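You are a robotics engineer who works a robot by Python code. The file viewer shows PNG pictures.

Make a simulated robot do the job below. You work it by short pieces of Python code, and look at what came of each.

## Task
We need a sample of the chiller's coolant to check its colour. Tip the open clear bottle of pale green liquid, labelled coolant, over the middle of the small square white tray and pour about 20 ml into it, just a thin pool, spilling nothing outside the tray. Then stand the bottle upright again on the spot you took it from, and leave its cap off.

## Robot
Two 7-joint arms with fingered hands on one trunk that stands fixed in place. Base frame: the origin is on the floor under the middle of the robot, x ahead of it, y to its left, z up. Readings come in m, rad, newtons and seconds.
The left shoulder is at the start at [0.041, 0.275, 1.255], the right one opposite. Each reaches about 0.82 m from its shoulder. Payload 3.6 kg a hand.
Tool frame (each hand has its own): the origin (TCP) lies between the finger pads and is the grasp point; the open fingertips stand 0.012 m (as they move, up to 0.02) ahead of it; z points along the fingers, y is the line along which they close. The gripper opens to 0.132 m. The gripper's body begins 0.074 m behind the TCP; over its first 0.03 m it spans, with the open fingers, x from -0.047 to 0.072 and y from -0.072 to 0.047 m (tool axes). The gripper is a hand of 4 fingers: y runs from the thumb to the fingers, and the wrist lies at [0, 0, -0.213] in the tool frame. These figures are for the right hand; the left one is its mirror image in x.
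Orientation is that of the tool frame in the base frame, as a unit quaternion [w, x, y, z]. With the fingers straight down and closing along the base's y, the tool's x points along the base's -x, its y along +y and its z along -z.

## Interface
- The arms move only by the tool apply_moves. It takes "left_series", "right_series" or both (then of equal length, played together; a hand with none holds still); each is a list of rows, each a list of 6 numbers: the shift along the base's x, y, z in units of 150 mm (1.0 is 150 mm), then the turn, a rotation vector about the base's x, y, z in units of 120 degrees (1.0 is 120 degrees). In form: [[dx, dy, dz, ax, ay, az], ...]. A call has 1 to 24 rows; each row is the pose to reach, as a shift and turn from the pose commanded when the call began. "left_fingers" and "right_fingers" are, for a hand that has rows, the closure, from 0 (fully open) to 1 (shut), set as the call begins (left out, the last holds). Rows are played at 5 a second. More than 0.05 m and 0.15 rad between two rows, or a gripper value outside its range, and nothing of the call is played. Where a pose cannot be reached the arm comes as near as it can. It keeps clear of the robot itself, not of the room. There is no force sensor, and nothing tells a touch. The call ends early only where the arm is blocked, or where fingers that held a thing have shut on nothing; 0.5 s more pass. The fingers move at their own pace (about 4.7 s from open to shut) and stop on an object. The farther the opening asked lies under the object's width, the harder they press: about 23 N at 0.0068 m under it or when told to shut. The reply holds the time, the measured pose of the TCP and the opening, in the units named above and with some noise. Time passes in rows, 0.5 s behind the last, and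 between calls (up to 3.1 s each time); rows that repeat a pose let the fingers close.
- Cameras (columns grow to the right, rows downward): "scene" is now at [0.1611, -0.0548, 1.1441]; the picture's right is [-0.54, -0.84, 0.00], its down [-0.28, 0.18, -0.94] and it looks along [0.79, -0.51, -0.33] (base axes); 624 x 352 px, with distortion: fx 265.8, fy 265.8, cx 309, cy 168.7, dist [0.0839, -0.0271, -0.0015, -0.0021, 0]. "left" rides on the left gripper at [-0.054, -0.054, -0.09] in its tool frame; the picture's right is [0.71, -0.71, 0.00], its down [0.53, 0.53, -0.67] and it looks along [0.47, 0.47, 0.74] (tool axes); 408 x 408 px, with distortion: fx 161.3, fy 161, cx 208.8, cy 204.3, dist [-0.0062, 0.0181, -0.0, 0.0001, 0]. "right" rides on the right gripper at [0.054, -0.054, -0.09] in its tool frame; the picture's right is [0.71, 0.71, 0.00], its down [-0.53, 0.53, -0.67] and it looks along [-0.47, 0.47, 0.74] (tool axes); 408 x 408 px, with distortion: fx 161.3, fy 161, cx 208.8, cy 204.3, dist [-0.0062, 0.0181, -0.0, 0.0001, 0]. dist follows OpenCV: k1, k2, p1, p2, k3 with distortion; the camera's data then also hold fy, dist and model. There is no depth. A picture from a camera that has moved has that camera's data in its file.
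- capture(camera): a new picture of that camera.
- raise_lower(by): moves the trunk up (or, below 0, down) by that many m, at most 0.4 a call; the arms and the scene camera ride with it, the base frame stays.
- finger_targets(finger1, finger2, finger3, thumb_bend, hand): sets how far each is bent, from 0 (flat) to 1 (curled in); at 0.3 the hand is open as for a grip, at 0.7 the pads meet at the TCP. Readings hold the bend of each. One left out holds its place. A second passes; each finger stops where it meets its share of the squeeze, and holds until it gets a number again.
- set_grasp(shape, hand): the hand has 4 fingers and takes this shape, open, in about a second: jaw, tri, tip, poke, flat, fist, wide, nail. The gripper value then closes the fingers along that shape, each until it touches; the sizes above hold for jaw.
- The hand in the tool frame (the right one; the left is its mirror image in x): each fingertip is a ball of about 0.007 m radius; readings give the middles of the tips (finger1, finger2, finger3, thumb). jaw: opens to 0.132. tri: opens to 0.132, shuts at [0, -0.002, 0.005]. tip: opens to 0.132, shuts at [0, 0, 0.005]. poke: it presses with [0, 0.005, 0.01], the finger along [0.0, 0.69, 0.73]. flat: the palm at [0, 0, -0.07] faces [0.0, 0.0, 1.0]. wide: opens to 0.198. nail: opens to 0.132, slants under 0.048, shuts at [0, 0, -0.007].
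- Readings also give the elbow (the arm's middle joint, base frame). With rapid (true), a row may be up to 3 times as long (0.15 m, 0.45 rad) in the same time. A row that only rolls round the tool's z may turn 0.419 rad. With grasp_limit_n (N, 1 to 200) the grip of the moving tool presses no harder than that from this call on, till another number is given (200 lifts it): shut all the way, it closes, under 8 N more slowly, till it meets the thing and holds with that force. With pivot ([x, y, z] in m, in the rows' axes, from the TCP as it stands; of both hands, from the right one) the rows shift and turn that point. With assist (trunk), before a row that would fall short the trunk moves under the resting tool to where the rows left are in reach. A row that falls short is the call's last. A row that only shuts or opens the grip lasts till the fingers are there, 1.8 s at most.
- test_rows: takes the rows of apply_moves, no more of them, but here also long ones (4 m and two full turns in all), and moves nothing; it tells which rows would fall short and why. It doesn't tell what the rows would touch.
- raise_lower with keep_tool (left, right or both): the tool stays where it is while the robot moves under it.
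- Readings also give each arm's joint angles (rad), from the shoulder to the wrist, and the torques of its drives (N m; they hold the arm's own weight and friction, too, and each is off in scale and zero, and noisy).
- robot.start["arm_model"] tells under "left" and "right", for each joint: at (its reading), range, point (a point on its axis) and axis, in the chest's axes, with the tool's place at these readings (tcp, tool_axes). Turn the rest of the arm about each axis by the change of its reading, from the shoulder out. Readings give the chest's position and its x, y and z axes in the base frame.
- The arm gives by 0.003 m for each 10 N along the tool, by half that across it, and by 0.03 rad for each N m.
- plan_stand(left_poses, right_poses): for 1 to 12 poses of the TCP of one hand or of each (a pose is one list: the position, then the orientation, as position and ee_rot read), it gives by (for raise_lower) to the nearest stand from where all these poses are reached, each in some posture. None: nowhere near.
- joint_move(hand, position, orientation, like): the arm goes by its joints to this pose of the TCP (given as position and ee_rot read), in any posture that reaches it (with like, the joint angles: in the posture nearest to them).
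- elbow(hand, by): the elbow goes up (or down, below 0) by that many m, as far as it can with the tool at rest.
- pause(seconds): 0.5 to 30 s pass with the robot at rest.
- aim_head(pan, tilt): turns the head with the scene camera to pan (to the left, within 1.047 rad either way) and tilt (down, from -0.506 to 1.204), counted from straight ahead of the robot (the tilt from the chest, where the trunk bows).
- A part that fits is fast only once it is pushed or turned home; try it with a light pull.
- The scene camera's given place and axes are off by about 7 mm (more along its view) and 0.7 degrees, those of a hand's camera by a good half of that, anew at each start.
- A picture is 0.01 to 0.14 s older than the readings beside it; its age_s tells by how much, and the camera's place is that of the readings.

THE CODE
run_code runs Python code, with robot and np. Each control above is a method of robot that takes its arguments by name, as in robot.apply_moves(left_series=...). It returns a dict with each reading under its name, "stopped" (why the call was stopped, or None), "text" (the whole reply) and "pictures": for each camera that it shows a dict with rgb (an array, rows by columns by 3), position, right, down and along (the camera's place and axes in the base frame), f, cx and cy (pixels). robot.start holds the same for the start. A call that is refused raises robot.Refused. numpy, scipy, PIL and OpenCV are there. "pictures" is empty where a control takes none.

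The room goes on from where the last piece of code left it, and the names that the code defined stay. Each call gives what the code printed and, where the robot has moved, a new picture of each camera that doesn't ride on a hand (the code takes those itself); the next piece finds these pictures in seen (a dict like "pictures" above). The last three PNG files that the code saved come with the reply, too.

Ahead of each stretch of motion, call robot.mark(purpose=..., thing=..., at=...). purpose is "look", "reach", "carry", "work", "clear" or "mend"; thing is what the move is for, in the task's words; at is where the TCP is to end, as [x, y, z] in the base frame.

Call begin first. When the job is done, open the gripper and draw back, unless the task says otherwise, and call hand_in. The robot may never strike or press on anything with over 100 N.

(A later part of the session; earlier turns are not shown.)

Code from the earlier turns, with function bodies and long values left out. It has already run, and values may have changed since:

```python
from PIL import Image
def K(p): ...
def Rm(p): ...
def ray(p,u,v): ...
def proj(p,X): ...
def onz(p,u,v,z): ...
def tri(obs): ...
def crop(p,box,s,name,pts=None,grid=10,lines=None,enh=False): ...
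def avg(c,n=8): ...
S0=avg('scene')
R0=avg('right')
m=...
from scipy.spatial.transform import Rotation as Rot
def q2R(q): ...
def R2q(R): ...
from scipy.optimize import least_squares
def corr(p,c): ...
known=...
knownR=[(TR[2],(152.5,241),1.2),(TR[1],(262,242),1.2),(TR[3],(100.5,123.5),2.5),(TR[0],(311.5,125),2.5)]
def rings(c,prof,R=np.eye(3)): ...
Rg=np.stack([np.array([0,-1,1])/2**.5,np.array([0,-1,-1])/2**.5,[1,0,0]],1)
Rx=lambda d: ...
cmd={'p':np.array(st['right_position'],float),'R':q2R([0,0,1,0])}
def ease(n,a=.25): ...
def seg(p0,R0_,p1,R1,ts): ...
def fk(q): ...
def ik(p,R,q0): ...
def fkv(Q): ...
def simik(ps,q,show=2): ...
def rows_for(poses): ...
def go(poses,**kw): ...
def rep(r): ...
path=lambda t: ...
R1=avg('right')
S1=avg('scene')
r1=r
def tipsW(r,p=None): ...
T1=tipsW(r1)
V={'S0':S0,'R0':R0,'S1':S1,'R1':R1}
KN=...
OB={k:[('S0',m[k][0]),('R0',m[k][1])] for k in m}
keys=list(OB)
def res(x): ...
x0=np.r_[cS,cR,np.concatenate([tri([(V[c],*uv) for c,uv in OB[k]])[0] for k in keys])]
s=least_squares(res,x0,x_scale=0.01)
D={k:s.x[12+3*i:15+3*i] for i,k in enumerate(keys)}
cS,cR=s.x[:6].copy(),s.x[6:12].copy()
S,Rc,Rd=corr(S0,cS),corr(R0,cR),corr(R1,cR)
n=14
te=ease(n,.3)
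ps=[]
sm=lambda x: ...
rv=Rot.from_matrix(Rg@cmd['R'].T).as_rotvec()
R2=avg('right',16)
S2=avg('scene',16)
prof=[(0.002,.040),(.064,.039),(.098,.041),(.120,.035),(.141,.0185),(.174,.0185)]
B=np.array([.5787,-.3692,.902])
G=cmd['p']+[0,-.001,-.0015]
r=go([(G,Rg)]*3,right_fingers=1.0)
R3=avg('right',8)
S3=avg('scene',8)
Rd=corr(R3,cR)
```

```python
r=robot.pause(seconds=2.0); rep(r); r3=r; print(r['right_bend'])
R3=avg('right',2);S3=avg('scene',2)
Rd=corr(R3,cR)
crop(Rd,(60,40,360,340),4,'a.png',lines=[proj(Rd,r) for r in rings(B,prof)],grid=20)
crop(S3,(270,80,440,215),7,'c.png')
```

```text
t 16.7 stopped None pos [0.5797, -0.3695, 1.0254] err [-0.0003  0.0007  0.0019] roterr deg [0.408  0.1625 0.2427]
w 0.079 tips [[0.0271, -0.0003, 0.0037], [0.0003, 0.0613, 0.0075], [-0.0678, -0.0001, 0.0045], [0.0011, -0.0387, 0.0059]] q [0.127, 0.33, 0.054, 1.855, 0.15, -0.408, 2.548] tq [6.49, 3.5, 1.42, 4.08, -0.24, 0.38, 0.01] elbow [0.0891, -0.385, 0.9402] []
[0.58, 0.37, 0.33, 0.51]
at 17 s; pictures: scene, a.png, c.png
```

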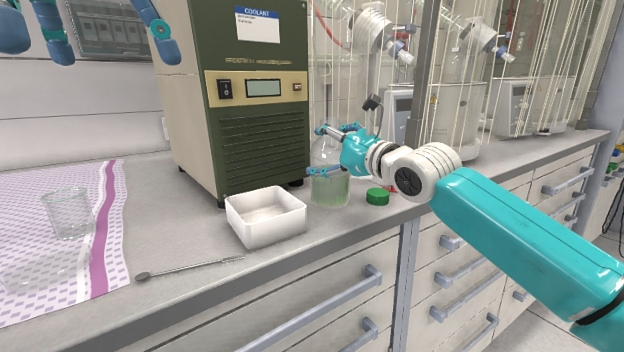

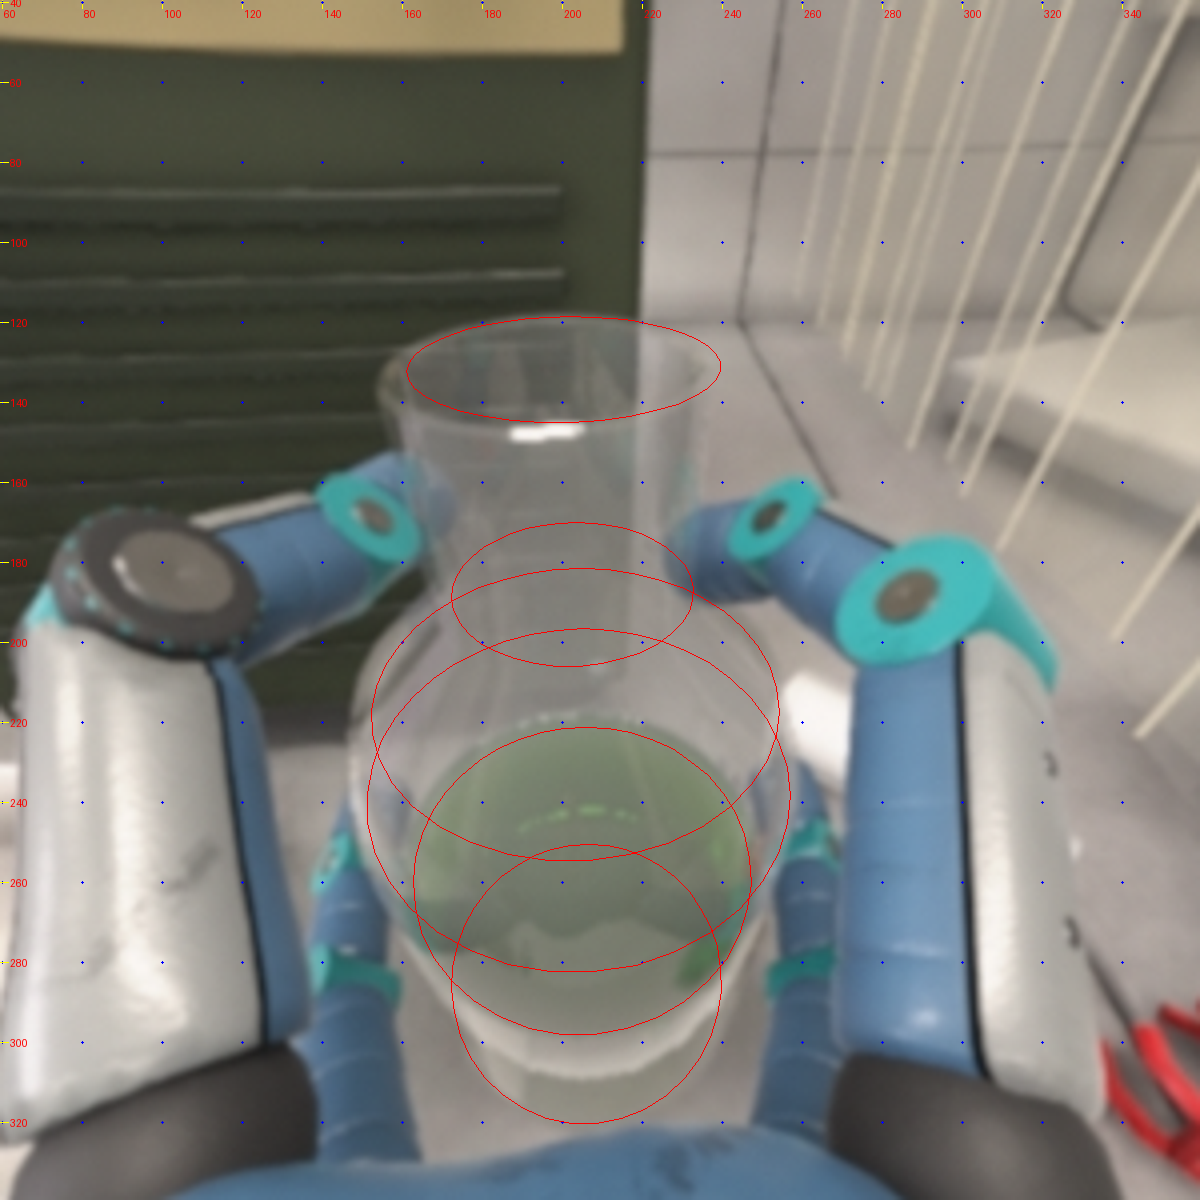

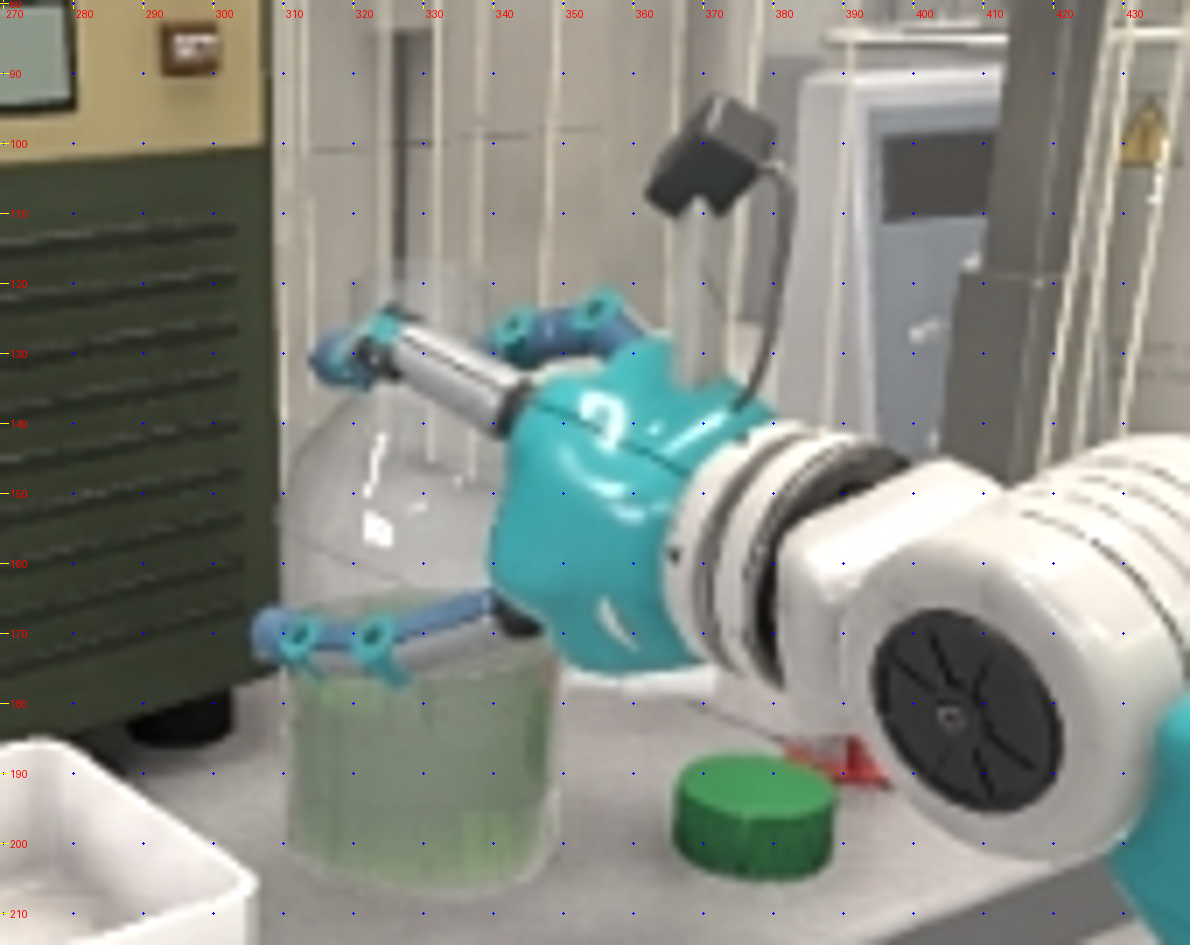

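```python
R3=avg('right',2)
crop(R3,(100,80,320,340),4,'b.png',grid=20)
robot.mark(purpose='carry',thing='coolant bottle',at=[.56,-.26,1.01])
r=go(seg(cmd['p'],Rg,G+[-.003,0,.025],Rg,ease(6,.4))); rep(r); r4=r; print(r['right_bend'])
R4=avg('right',2);S4=avg('scene',2)
crop(R4,(100,80,320,340),4,'a.png',grid=20)
crop(S4,(270,70,440,215),7,'c.png')
```

```text
t 19.1 stopped None pos [0.5775, -0.3702, 1.0513] err [0.0005 0.     0.0028] roterr deg [0.0466 0.0128 0.1806]
w 0.0792 tips [[0.0263, -0.0002, 0.0034], [0.0003, 0.0613, 0.0075], [-0.0678, -0.0001, 0.0045], [0.0011, -0.0387, 0.0059]] q [0.141, 0.356, 0.063, 1.925, 0.148, -0.49, 2.571] tq [11.06, 4.81, 3.68, 7.47, -0.25, 2.05, 0.25] elbow [0.0935, -0.3927, 0.9412] []
[0.59, 0.37, 0.33, 0.51]
at 19 s; pictures: scene, b.png, a.png, c.png
```

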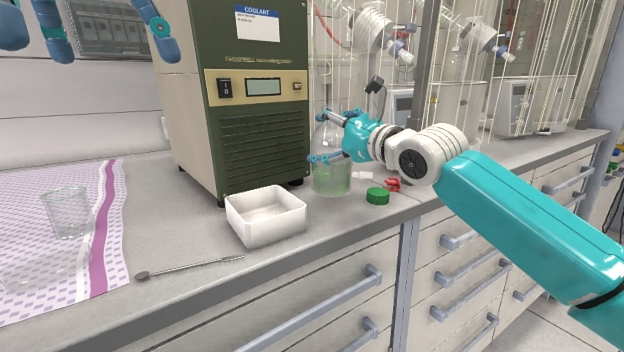

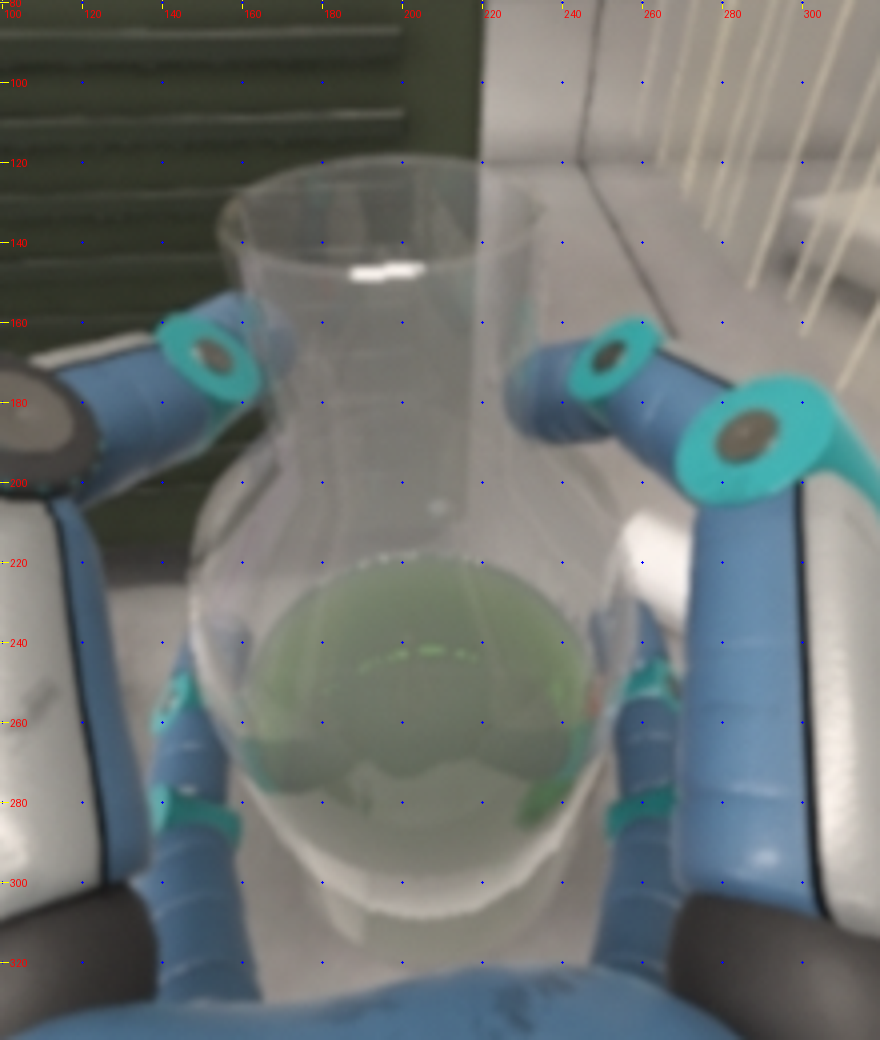

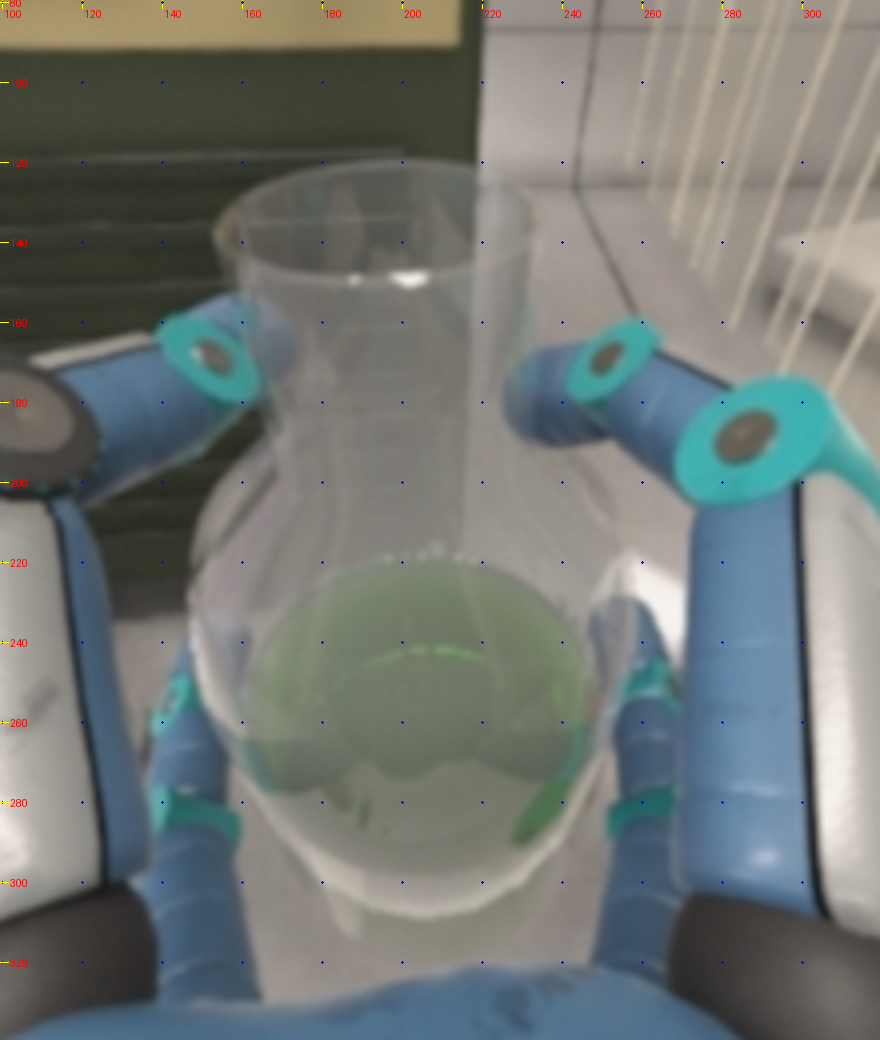

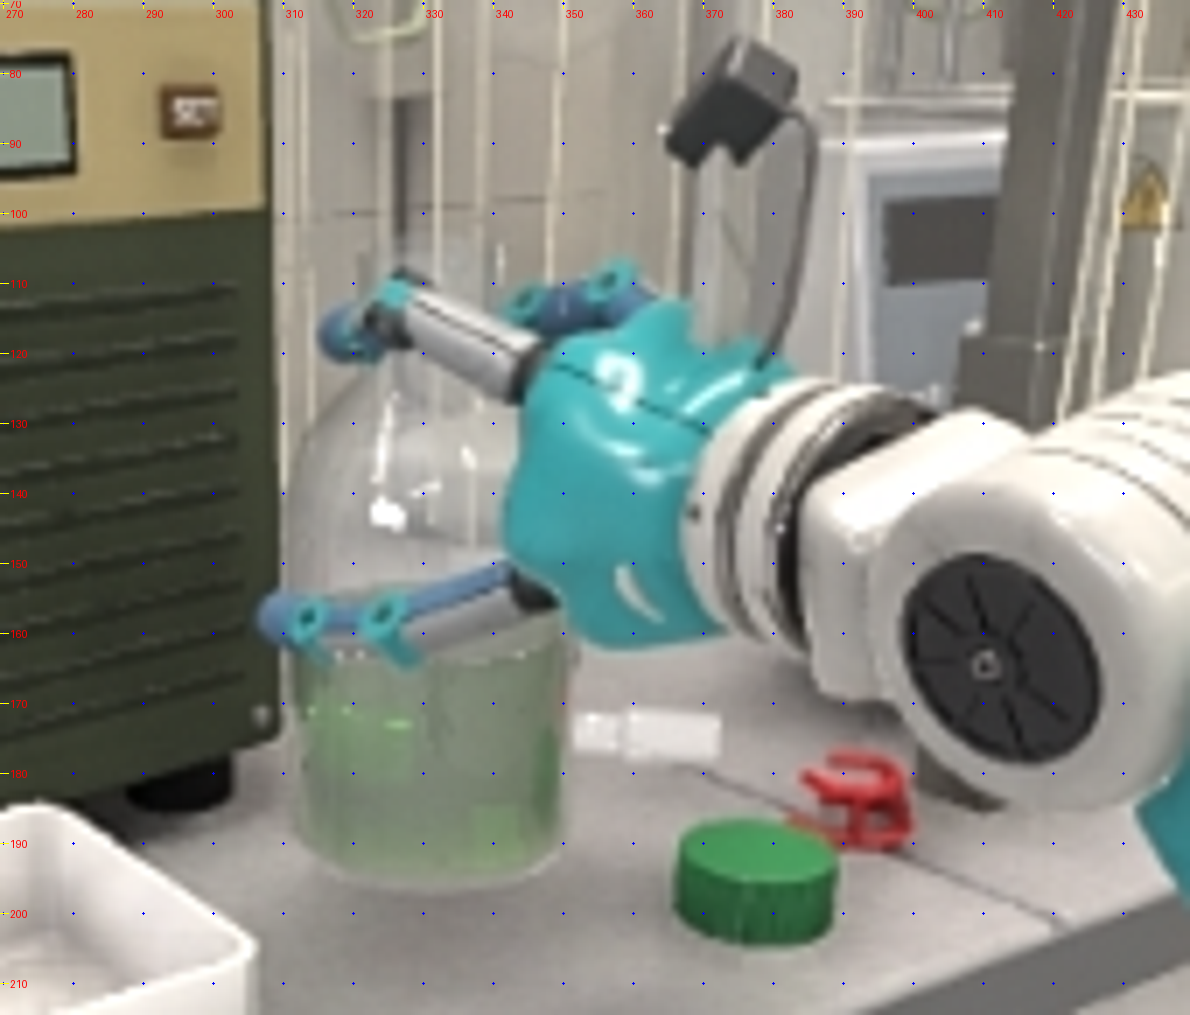

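```python
# liquid surface from pre-grasp picture
Rd=corr(R2,cR)
edge=[(207,220.3),(187.5,224.3),(225,223.5),(170,239.5),(244,239.5),(164,260),(250,258),(207,300)]
def f(x): return [np.linalg.norm(onz(Rd,u,v,x[0])[:2]-B[:2])-x[1] for u,v in edge]
s=least_squares(f,[.966,.039]);print(s.x,s.fun)
inner=np.array([(0.004,.036),(.009,.039),(.098,.039),(.110,.0372),(.121,.033),(.131,.026),(.141,.0165),(.174,.0165)])
hh=np.arange(.004,.174,.00025)+.000125; rr=np.interp(hh,*inner.T)
def vol(th,head=0):
    t=np.radians(th); d=(inner[-1,1]*np.sin(t)-head-(.174-hh)*np.cos(t))/np.sin(t); c=np.clip(d/rr,-1,1)
    return (rr**2*(np.arccos(c)-c*np.sqrt(1-c*c))).sum()*.00025*1e6
V0=(np.pi*rr**2)[hh<s.x[0]-.902].sum()*.00025*1e6;print('V0',V0)
for th in range(70,90,2): print(th,round(vol(th)),round(vol(th,.001)-vol(th),1))
lipH=np.array([-.001,.0045+.0175,.050])  # lip from TCP, upright base axes
off=np.array([0,0,.002])
tray=np.array([.561,-.2105,.946]); LIP=np.array([.561,-.214,.985])
def pourpose(a,lip=None):
    lip=LIP if lip is None else lip
    return (lip-Rx(-a)@lipH-off,Rx(-a)@Rg)
pts=np.vstack(rings([-.001,.001,-.1235],[(0,.04),(.03,.041),(.06,.041),(.098,.041),(.11,.039),(.12,.035),(.141,.0185),(.174,.0185)],Rx(-1.5)))
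def clear(p,a):
    W=p+off+pts@Rx(-a).T
    d=np.maximum(np.abs(W-[.561,-.2105,.923])-[.06,.055,.023],0)
    return round(W[:,2].min()-.902,3),round(np.linalg.norm(d,axis=1).min(),3)
A1=68.
pe,_=pourpose(A1,LIP+[0,0,.014]); p0=cmd['p'].copy(); carry=[]
for t in ease(20,.3):
    a=A1*t; p=p0+(pe-p0)*[t,t**1.3,t**2]+[0,0,.012*np.sin(np.pi*t)]; carry.append((p,Rx(-a)@Rg)); print(round(a),p,clear(p,a))
for a in [74,78,82,86]: print(a,pourpose(a)[0],clear(pourpose(a)[0],a))
print(robot.test_rows(right_series=rows_for(carry+[pourpose(76),pourpose(86)]))['text'])
```

```text
[0.9713 0.0394] [-0.      0.0005  0.0002  0.0001 -0.0006 -0.0001 -0.0006  0.0005]
V0 309.997411038705
70 484 8.1
72 456 9.1
74 424 9.9
76 389 10.3
78 352 10.5
80 315 10.6
82 277 10.5
84 240 10.4
86 204 10.1
88 168 9.7
0 [ 0.5769 -0.3701  1.0487] (np.float64(0.024), np.float64(0.063))
2 [ 0.5766 -0.3694  1.0494] (np.float64(0.024), np.float64(0.065))
4 [ 0.5762 -0.3679  1.0504] (np.float64(0.023), np.float64(0.066))
6 [ 0.5756 -0.3654  1.0516] (np.float64(0.023), np.float64(0.069))
10 [ 0.5748 -0.3617  1.0528] (np.float64(0.023), np.float64(0.071))
15 [ 0.5738 -0.3565  1.0537] (np.float64(0.023), np.float64(0.074))
19 [ 0.5727 -0.3503  1.0538] (np.float64(0.023), np.float64(0.074))
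24 [ 0.5716 -0.3436  1.053 ] (np.float64(0.023), np.float64(0.072))
29 [ 0.5706 -0.3364  1.051 ] (np.float64(0.022), np.float64(0.071))
34 [ 0.5695 -0.3289  1.048 ] (np.float64(0.022), np.float64(0.069))
39 [ 0.5684 -0.3211  1.0439] (np.float64(0.021), np.float64(0.064))
44 [ 0.5674 -0.313   1.0387] (np.float64(0.02), np.float64(0.056))
49 [ 0.5663 -0.3046  1.0325] (np.float64(0.019), np.float64(0.048))
53 [ 0.5652 -0.2959  1.0252] (np.float64(0.018), np.float64(0.039))
58 [ 0.5642 -0.2878  1.0178] (np.float64(0.017), np.float64(0.03))
62 [ 0.5634 -0.281   1.0112] (np.float64(0.016), np.float64(0.023))
64 [ 0.5628 -0.2756  1.0059] (np.float64(0.015), np.float64(0.018))
66 [ 0.5624 -0.2717  1.0019] (np.float64(0.014), np.float64(0.013))
68 [ 0.5621 -0.2694  0.9995] (np.float64(0.014), np.float64(0.01))
68 [ 0.562  -0.2686  0.9987] (np.float64(0.014), np.float64(0.01))
74 [ 0.562  -0.2681  0.9904] (np.float64(0.017), np.float64(0.005))
78 [ 0.562  -0.2675  0.9941] (np.float64(0.028), np.float64(0.009))
82 [ 0.562  -0.2666  0.9978] (np.float64(0.04), np.float64(0.013))
86 [ 0.562  -0.2654  1.0015] (np.float64(0.052), np.float64(0.018))
every row is in reach
right fingertips at the last pose, as now bent (base frame): [[0.565, -0.248, 1.024], [0.569, -0.311, 1.044], [0.567, -0.309, 0.953], [0.568, -0.236, 0.979]]
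at 19 s; pictures: scene
```

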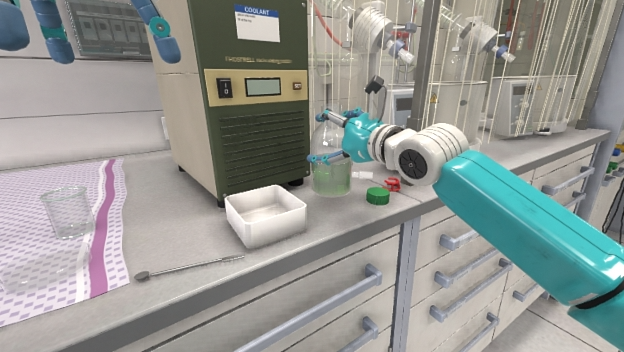

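```python
LIP=np.array([.561,-.214,.997])
pe,_=pourpose(A1,LIP+[0,0,.013]); p0=cmd['p'].copy(); carry=[]
for t in ease(22,.3):
    a=A1*t; p=p0+(pe-p0)*[t,t**1.3,t**2]+[0,0,.012*np.sin(np.pi*t)]; carry.append((p,Rx(-a)@Rg))
print(clear(pe,A1))
robot.mark(purpose='carry',thing='coolant bottle',at=pe.tolist())
r=go(carry); rep(r); r5=r
R5=avg('right',4);S5=avg('scene',4)
def rotsave(p,name,s=3,box=(0,0,408,408),**kw):
    crop(p,box,s,name,grid=0,**kw); Image.open(name).rotate(90,expand=True).save(name)
rotsave(R5,'a.png')
crop(S5,(190,90,370,265),6,'c.png')
```

```text
(np.float64(0.025), np.float64(0.018))
t 24.1 stopped None pos [0.5613, -0.2675, 1.0111] err [-0.0007  0.0011  0.0014] roterr deg [ 0.2531  0.0632 -0.0955]
w 0.0798 tips [[0.0263, -0.0002, 0.0034], [0.0003, 0.0613, 0.0075], [-0.0686, -0.0004, 0.0054], [-0.0001, -0.0372, 0.0049]] q [0.134, 0.354, -0.297, 1.937, -0.56, -0.569, 2.054] tq [11.15, 1.96, 3.71, 7.14, -1.18, 1.26, -0.15] elbow [0.0904, -0.3804, 0.9373] []
at 24 s; pictures: scene, a.png, c.png
```

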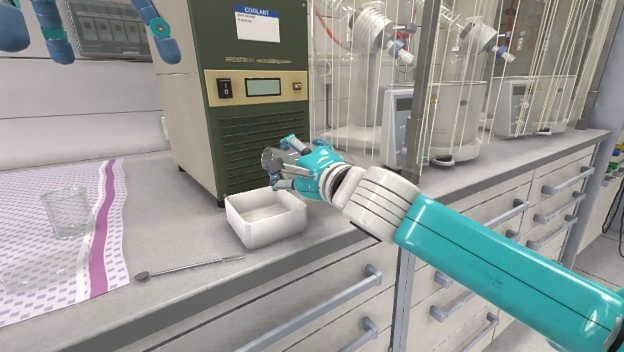

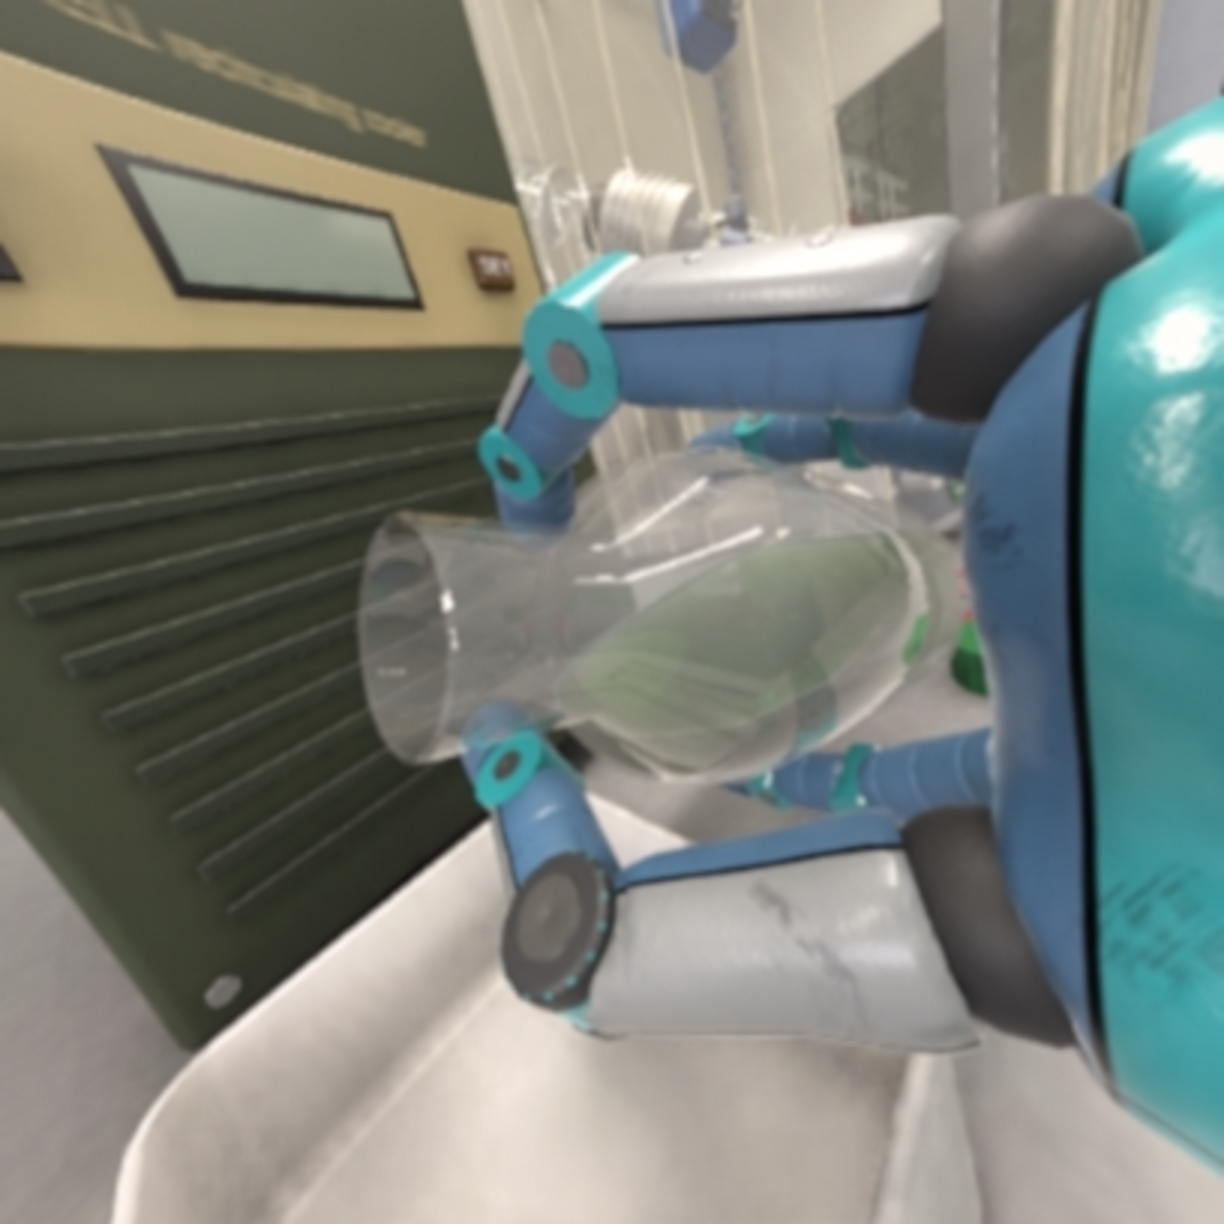

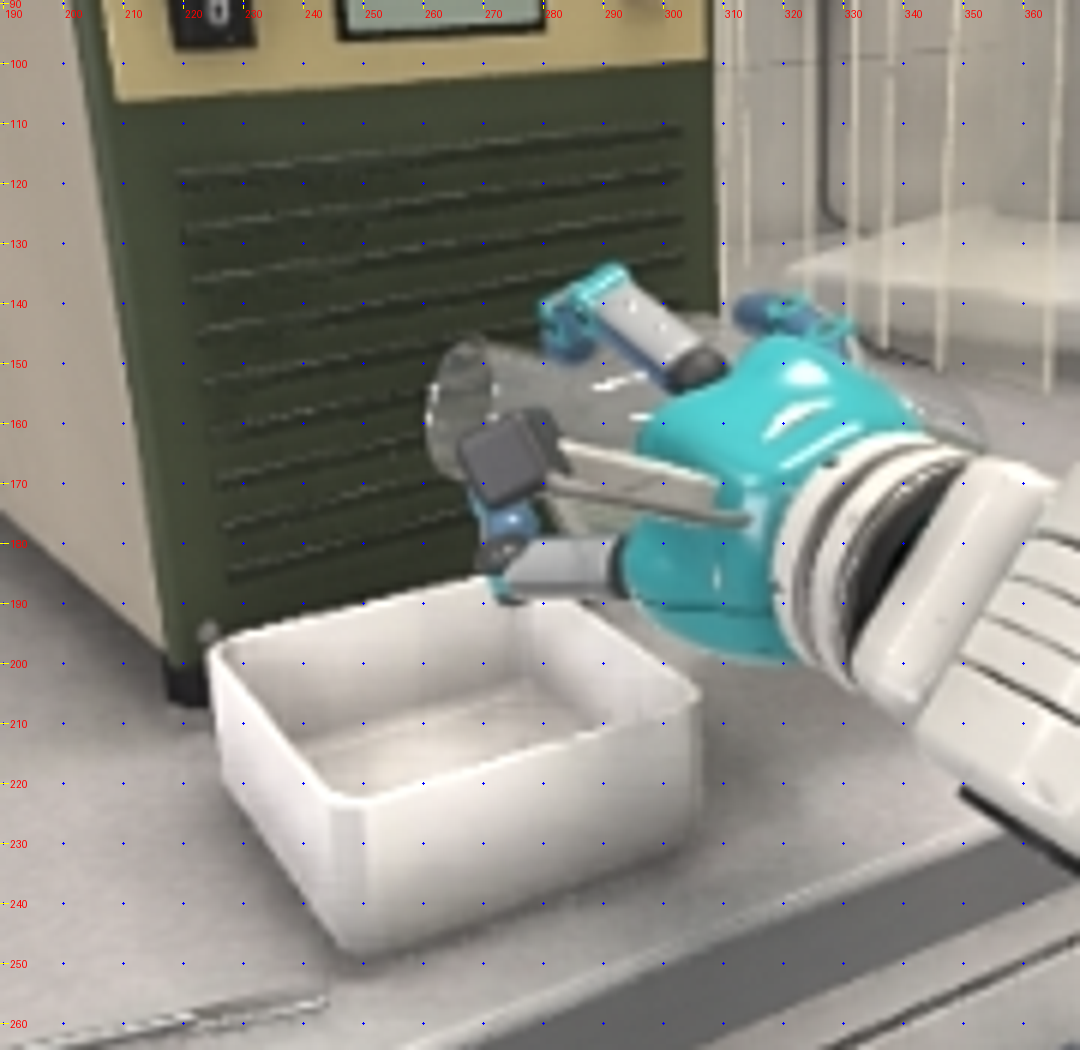

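```python
from scipy.optimize import brentq
def bottle_pose(r):
    Rh=q2R(r['right_ee_rot'])@Rg.T; Rb=Rh@Rx(-1.6)
    mouth=np.array(r['right_position'])+Rh@mouthH
    return mouth-Rb[:,2]*.174,Rb
mouthH=np.array([-.001,.0045,.050])
def surf(r,V):
    c,Rb=bottle_pose(r); th=np.degrees(np.arccos(Rb[2,2]))
    head=brentq(lambda h:vol(th,h)-V,-.1,.03); t=np.radians(th)
    d=(inner[-1,1]*np.sin(t)-head-(.174-hh)*np.cos(t))/np.sin(t); ok=np.abs(d)<rr
    w=np.sqrt(rr[ok]**2-d[ok]**2)
    L=np.vstack([np.c_[w,d[ok],hh[ok]],np.c_[-w,d[ok],hh[ok]][::-1]]);L=np.vstack([L,L[:1]])
    return c+L@Rb.T,th,head
R5=avg('right',8); Rd=corr(R5,cR); S5=avg('scene',8)
L,th,head=surf(r5,V0);print(th,head)
c,Rb=bottle_pose(r5); lip=c+Rb@[0,.0175,.174]; print('lip',lip)
fall=np.array([[lip[0],lip[1],z] for z in np.linspace(lip[2],.905,20)])
rim=np.vstack([np.linspace(D[a],D[b],20) for a,b in [('fl','fr'),('fr','nr')]])
rotsave(Rd,'a.png',s=4,box=(0,30,280,340),lines=[proj(Rd,L),proj(Rd,fall),proj(Rd,rim)]+[proj(Rd,x) for x in rings(c,prof[-2:],Rb)])
rotsave(Rd,'b.png',s=6,box=(130,110,270,320),enh=True)
```

```text
69.3470077887436 -0.020267935287872456
lip [ 0.5604 -0.2133  1.0095]
at 24 s; pictures: a.png, b.png
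```

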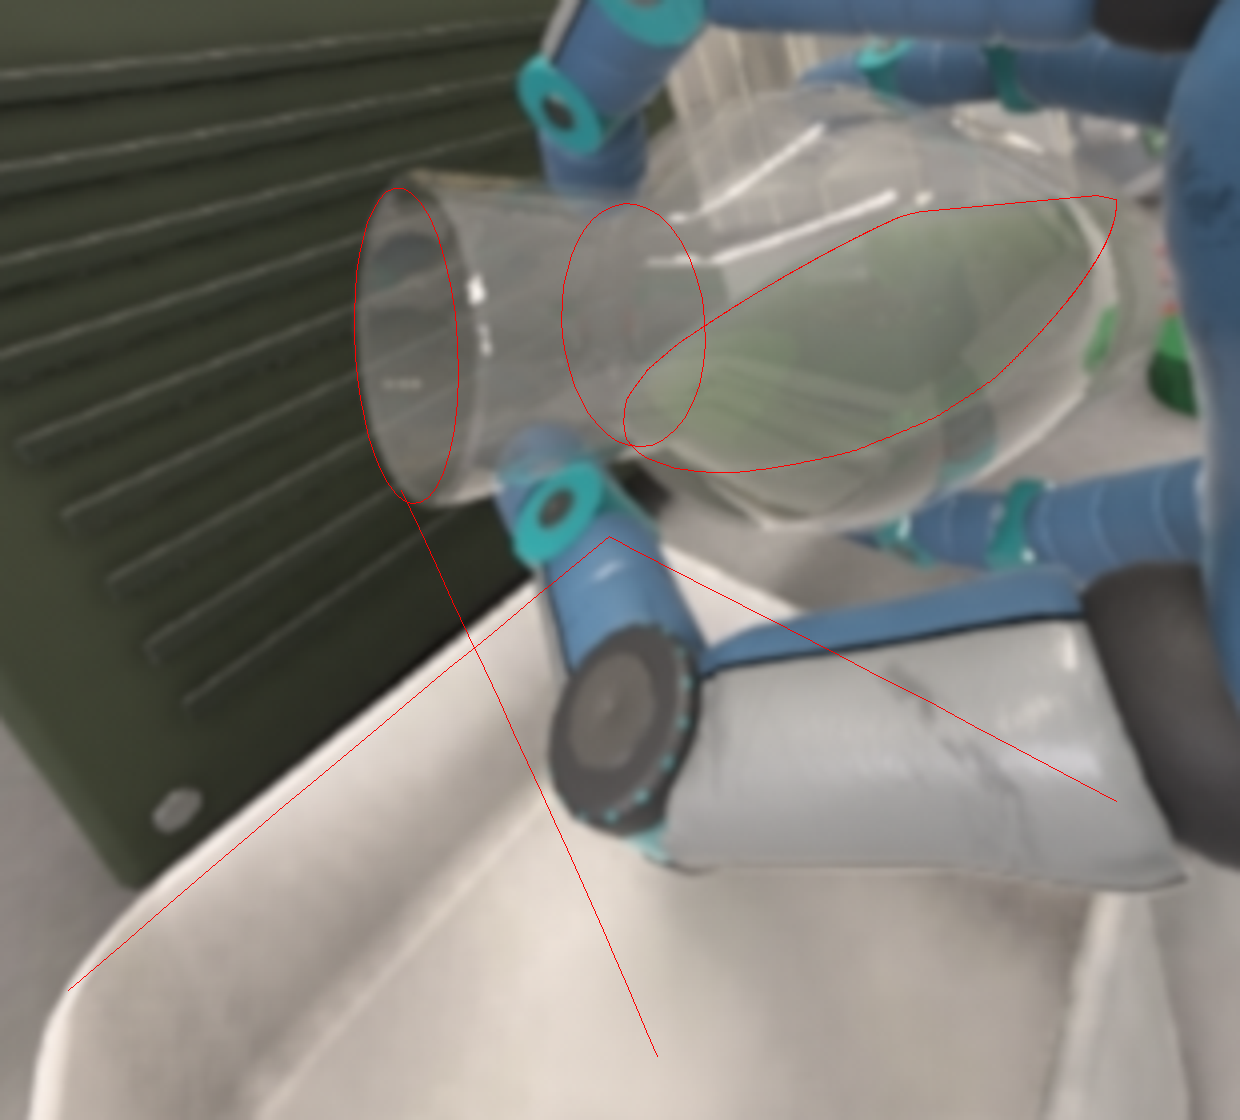

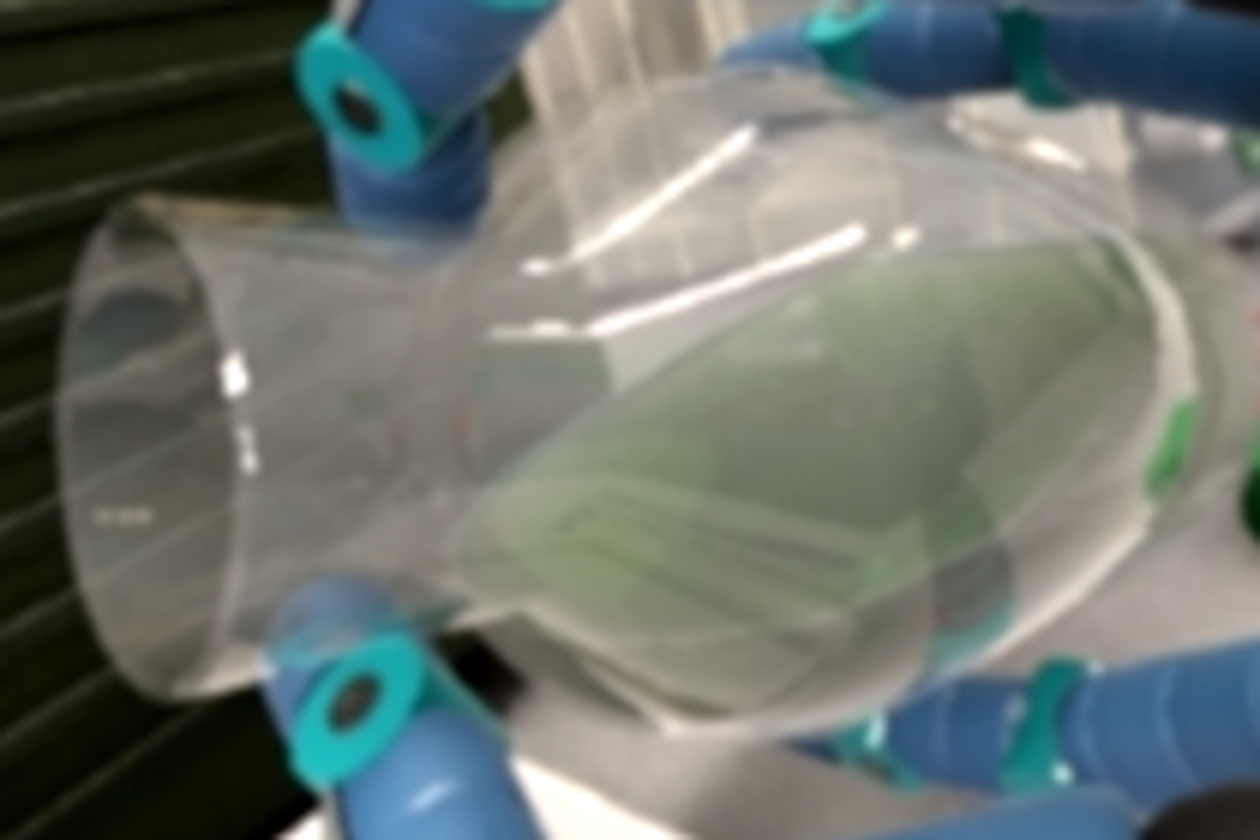

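```python
LIP=np.array([.563,-.214,.998]); mouthH=np.array([-.0045,.004,.0505])
ang=A1
def tilt(a1,n,dz0=0):
    global ang
    p0=cmd['p']-pourpose(ang)[0]
    ps=[(pourpose(ang+(a1-ang)*t)[0]+p0*(1-t),pourpose(ang+(a1-ang)*t)[1]) for t in (ease(n,.3) if n>3 else np.arange(1,n+1)/n)]
    r=go(ps); ang=a1; return r
def show(r,R_,S_,V=None):
    Rd=corr(R_,cR); L,th,head=surf(r,V0 if V is None else V); c,Rb=bottle_pose(r); print('tilt',th,'head',head,'lip',c+Rb@[0,.0175,.174])
    rotsave(Rd,'a.png',s=4,box=(0,30,280,340),lines=[proj(Rd,L)]+[proj(Rd,x) for x in rings(c,prof[-1:],Rb)])
    rotsave(Rd,'b.png',s=9,box=(125,110,245,240),enh=True)
    crop(S_,(205,125,345,255),7,'c.png',grid=0)
robot.mark(purpose='work',thing='pour coolant into the tray',at=pourpose(80)[0].tolist())
r=tilt(76,10); rep(r); r6=r
R6=avg('right',4);S6=avg('scene',4); show(r,R6,S6)
```

```text
t 26.6 stopped None pos [0.5643, -0.2669, 1.008] err [0.0003 0.0009 0.0027] roterr deg [ 0.0776  0.0564 -0.0997]
w 0.0721 tips [[0.025, 0.0, 0.0047], [-0.0008, 0.0582, 0.0049], [-0.0673, 0.0002, 0.0032], [-0.0001, -0.0374, 0.005]] q [0.148, 0.389, -0.335, 1.922, -0.611, -0.586, 1.993] tq [11.45, 2.98, 4.1, 7.59, -1.34, 1.02, -0.1] elbow [0.0973, -0.3895, 0.9452] []
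tilt 77.52249079898833 head -0.004991131602618017 lip [ 0.5599 -0.2132  0.9993]
at 27 s; pictures: scene, a.png, b.png, c.png
```

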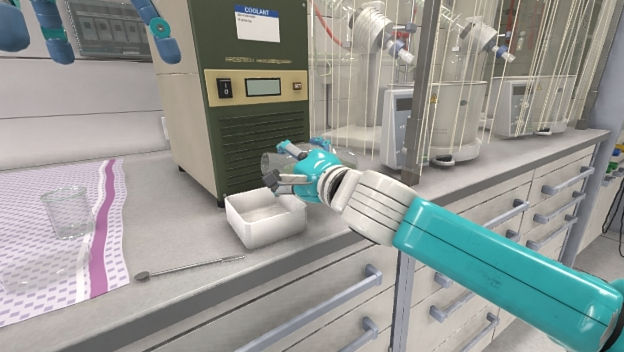

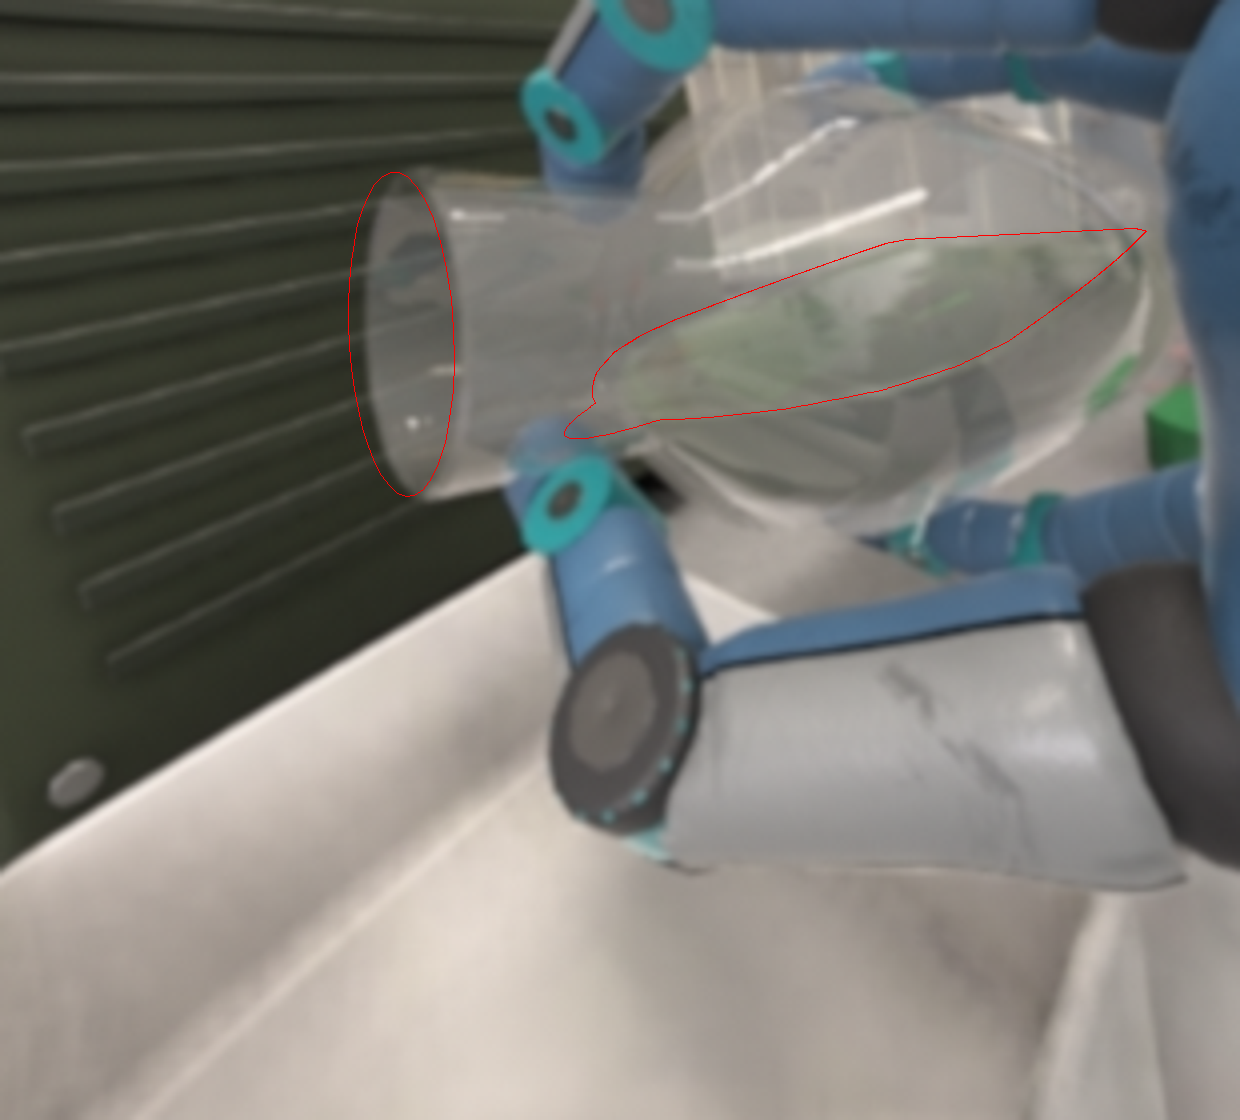

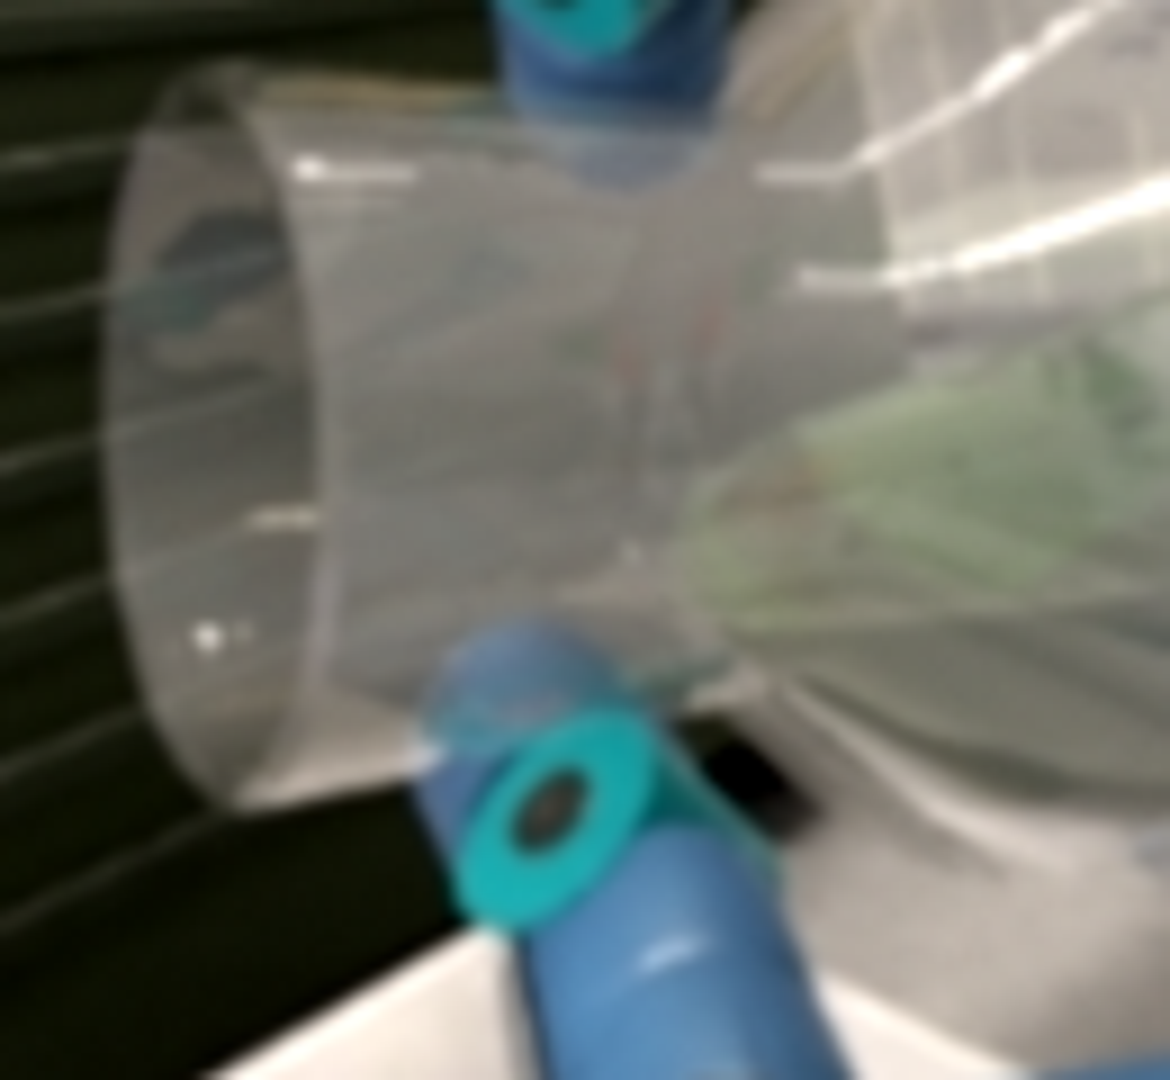

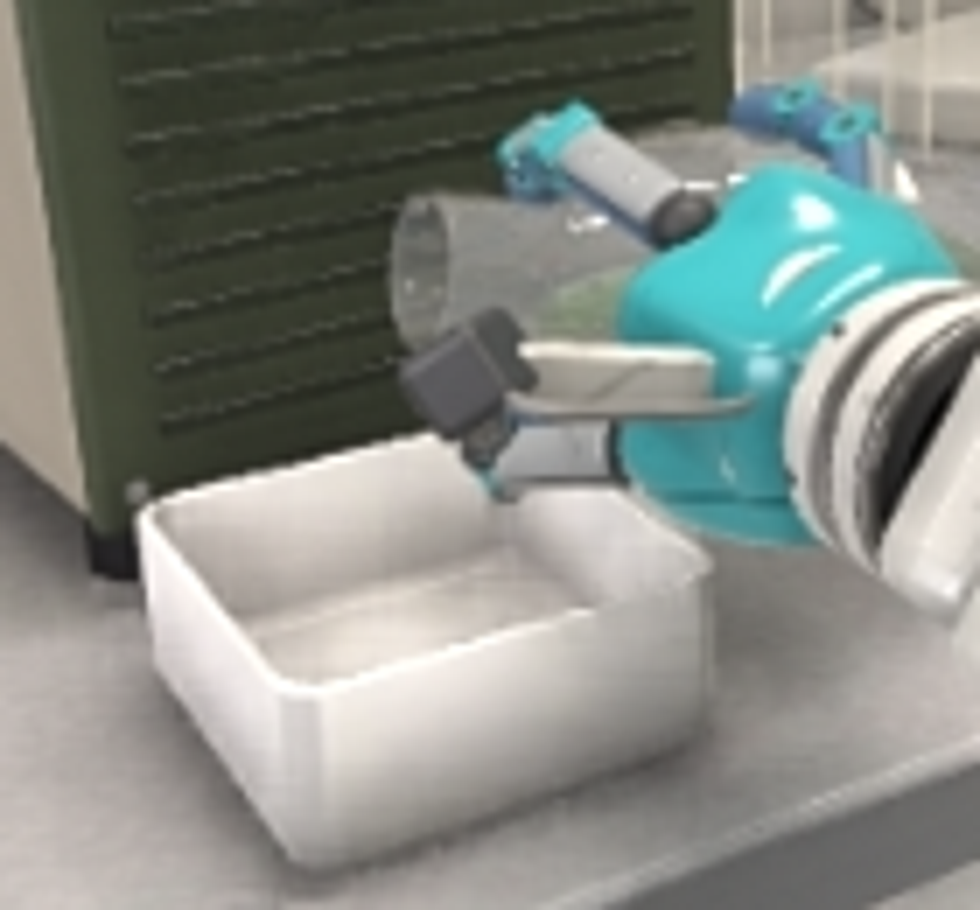

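```python
R7=avg('right',8); S7=avg('scene',4)
def diffsave(a,b,name,box=(0,30,280,340),s=4,g=4,rot=True):
    d=dict(a); d['rgb']=np.clip(128+g*(a['rgb'].astype(float)-b['rgb']),0,255)
    if rot: rotsave(d,name,s=s,box=box)
    else: crop(d,box,s,name,grid=0)
diffsave(R7,R6,'c.png')
rotsave(R5,'a.png',s=6,box=(125,110,285,330));rotsave(R7,'b.png',s=6,box=(125,110,285,330))
print(r6['text'])
```

```text
clock: 26.6
left_position: [0.4202, -0.0125, 1.1728]
left_ee_rot: [-0.001, 0.0, 1.0, 0.0]
left_gripper_width: 0.1321
left_shape: jaw
left_bend: [0.3, 0.3, 0.3, 0.3]
left_fingertips: [[-0.0735, 0.0, 0.0053], [0.0, 0.0732, 0.0053], [0.0728, 0.0009, 0.0061], [-0.0001, -0.0731, 0.0051]]
left_joint angles: [1.861, 0.449, -1.243, 1.428, -1.269, 1.672, -0.18]
left_joint torques: [15.89, 8.14, 3.14, -0.94, 0.17, -0.25, 0.09]
left_elbow: [0.3391, 0.2637, 1.354]
right_position: [0.5643, -0.2669, 1.008]
right_ee_rot: [0.189, 0.682, 0.188, 0.681]
right_gripper_width: 0.0721
right_shape: wide
right_bend: [0.59, 0.38, 0.34, 0.51]
right_fingertips: [[0.025, 0.0, 0.0047], [-0.0008, 0.0582, 0.0049], [-0.0673, 0.0002, 0.0032], [-0.0001, -0.0374, 0.005]]
right_joint angles: [0.148, 0.389, -0.335, 1.922, -0.611, -0.586, 1.993]
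right_joint torques: [11.45, 2.98, 4.1, 7.59, -1.34, 1.02, -0.1]
right_elbow: [0.0973, -0.3895, 0.9452]
right joints allow a turn about the tool's z of: [2.269, -6.283]
trunk travel left (down, up): [-0.506, 0.17]
chest position: [0.004, -0.0005, 1.2294]
chest axes: [[0.9999, 0.0, -0.0106], [0.0, 1.0, 0.0004], [0.0106, -0.0004, 0.9999]]
head pan, tilt: [-0.572, 0.337]
at 27 s; pictures: c.png, a.png, b.png
```

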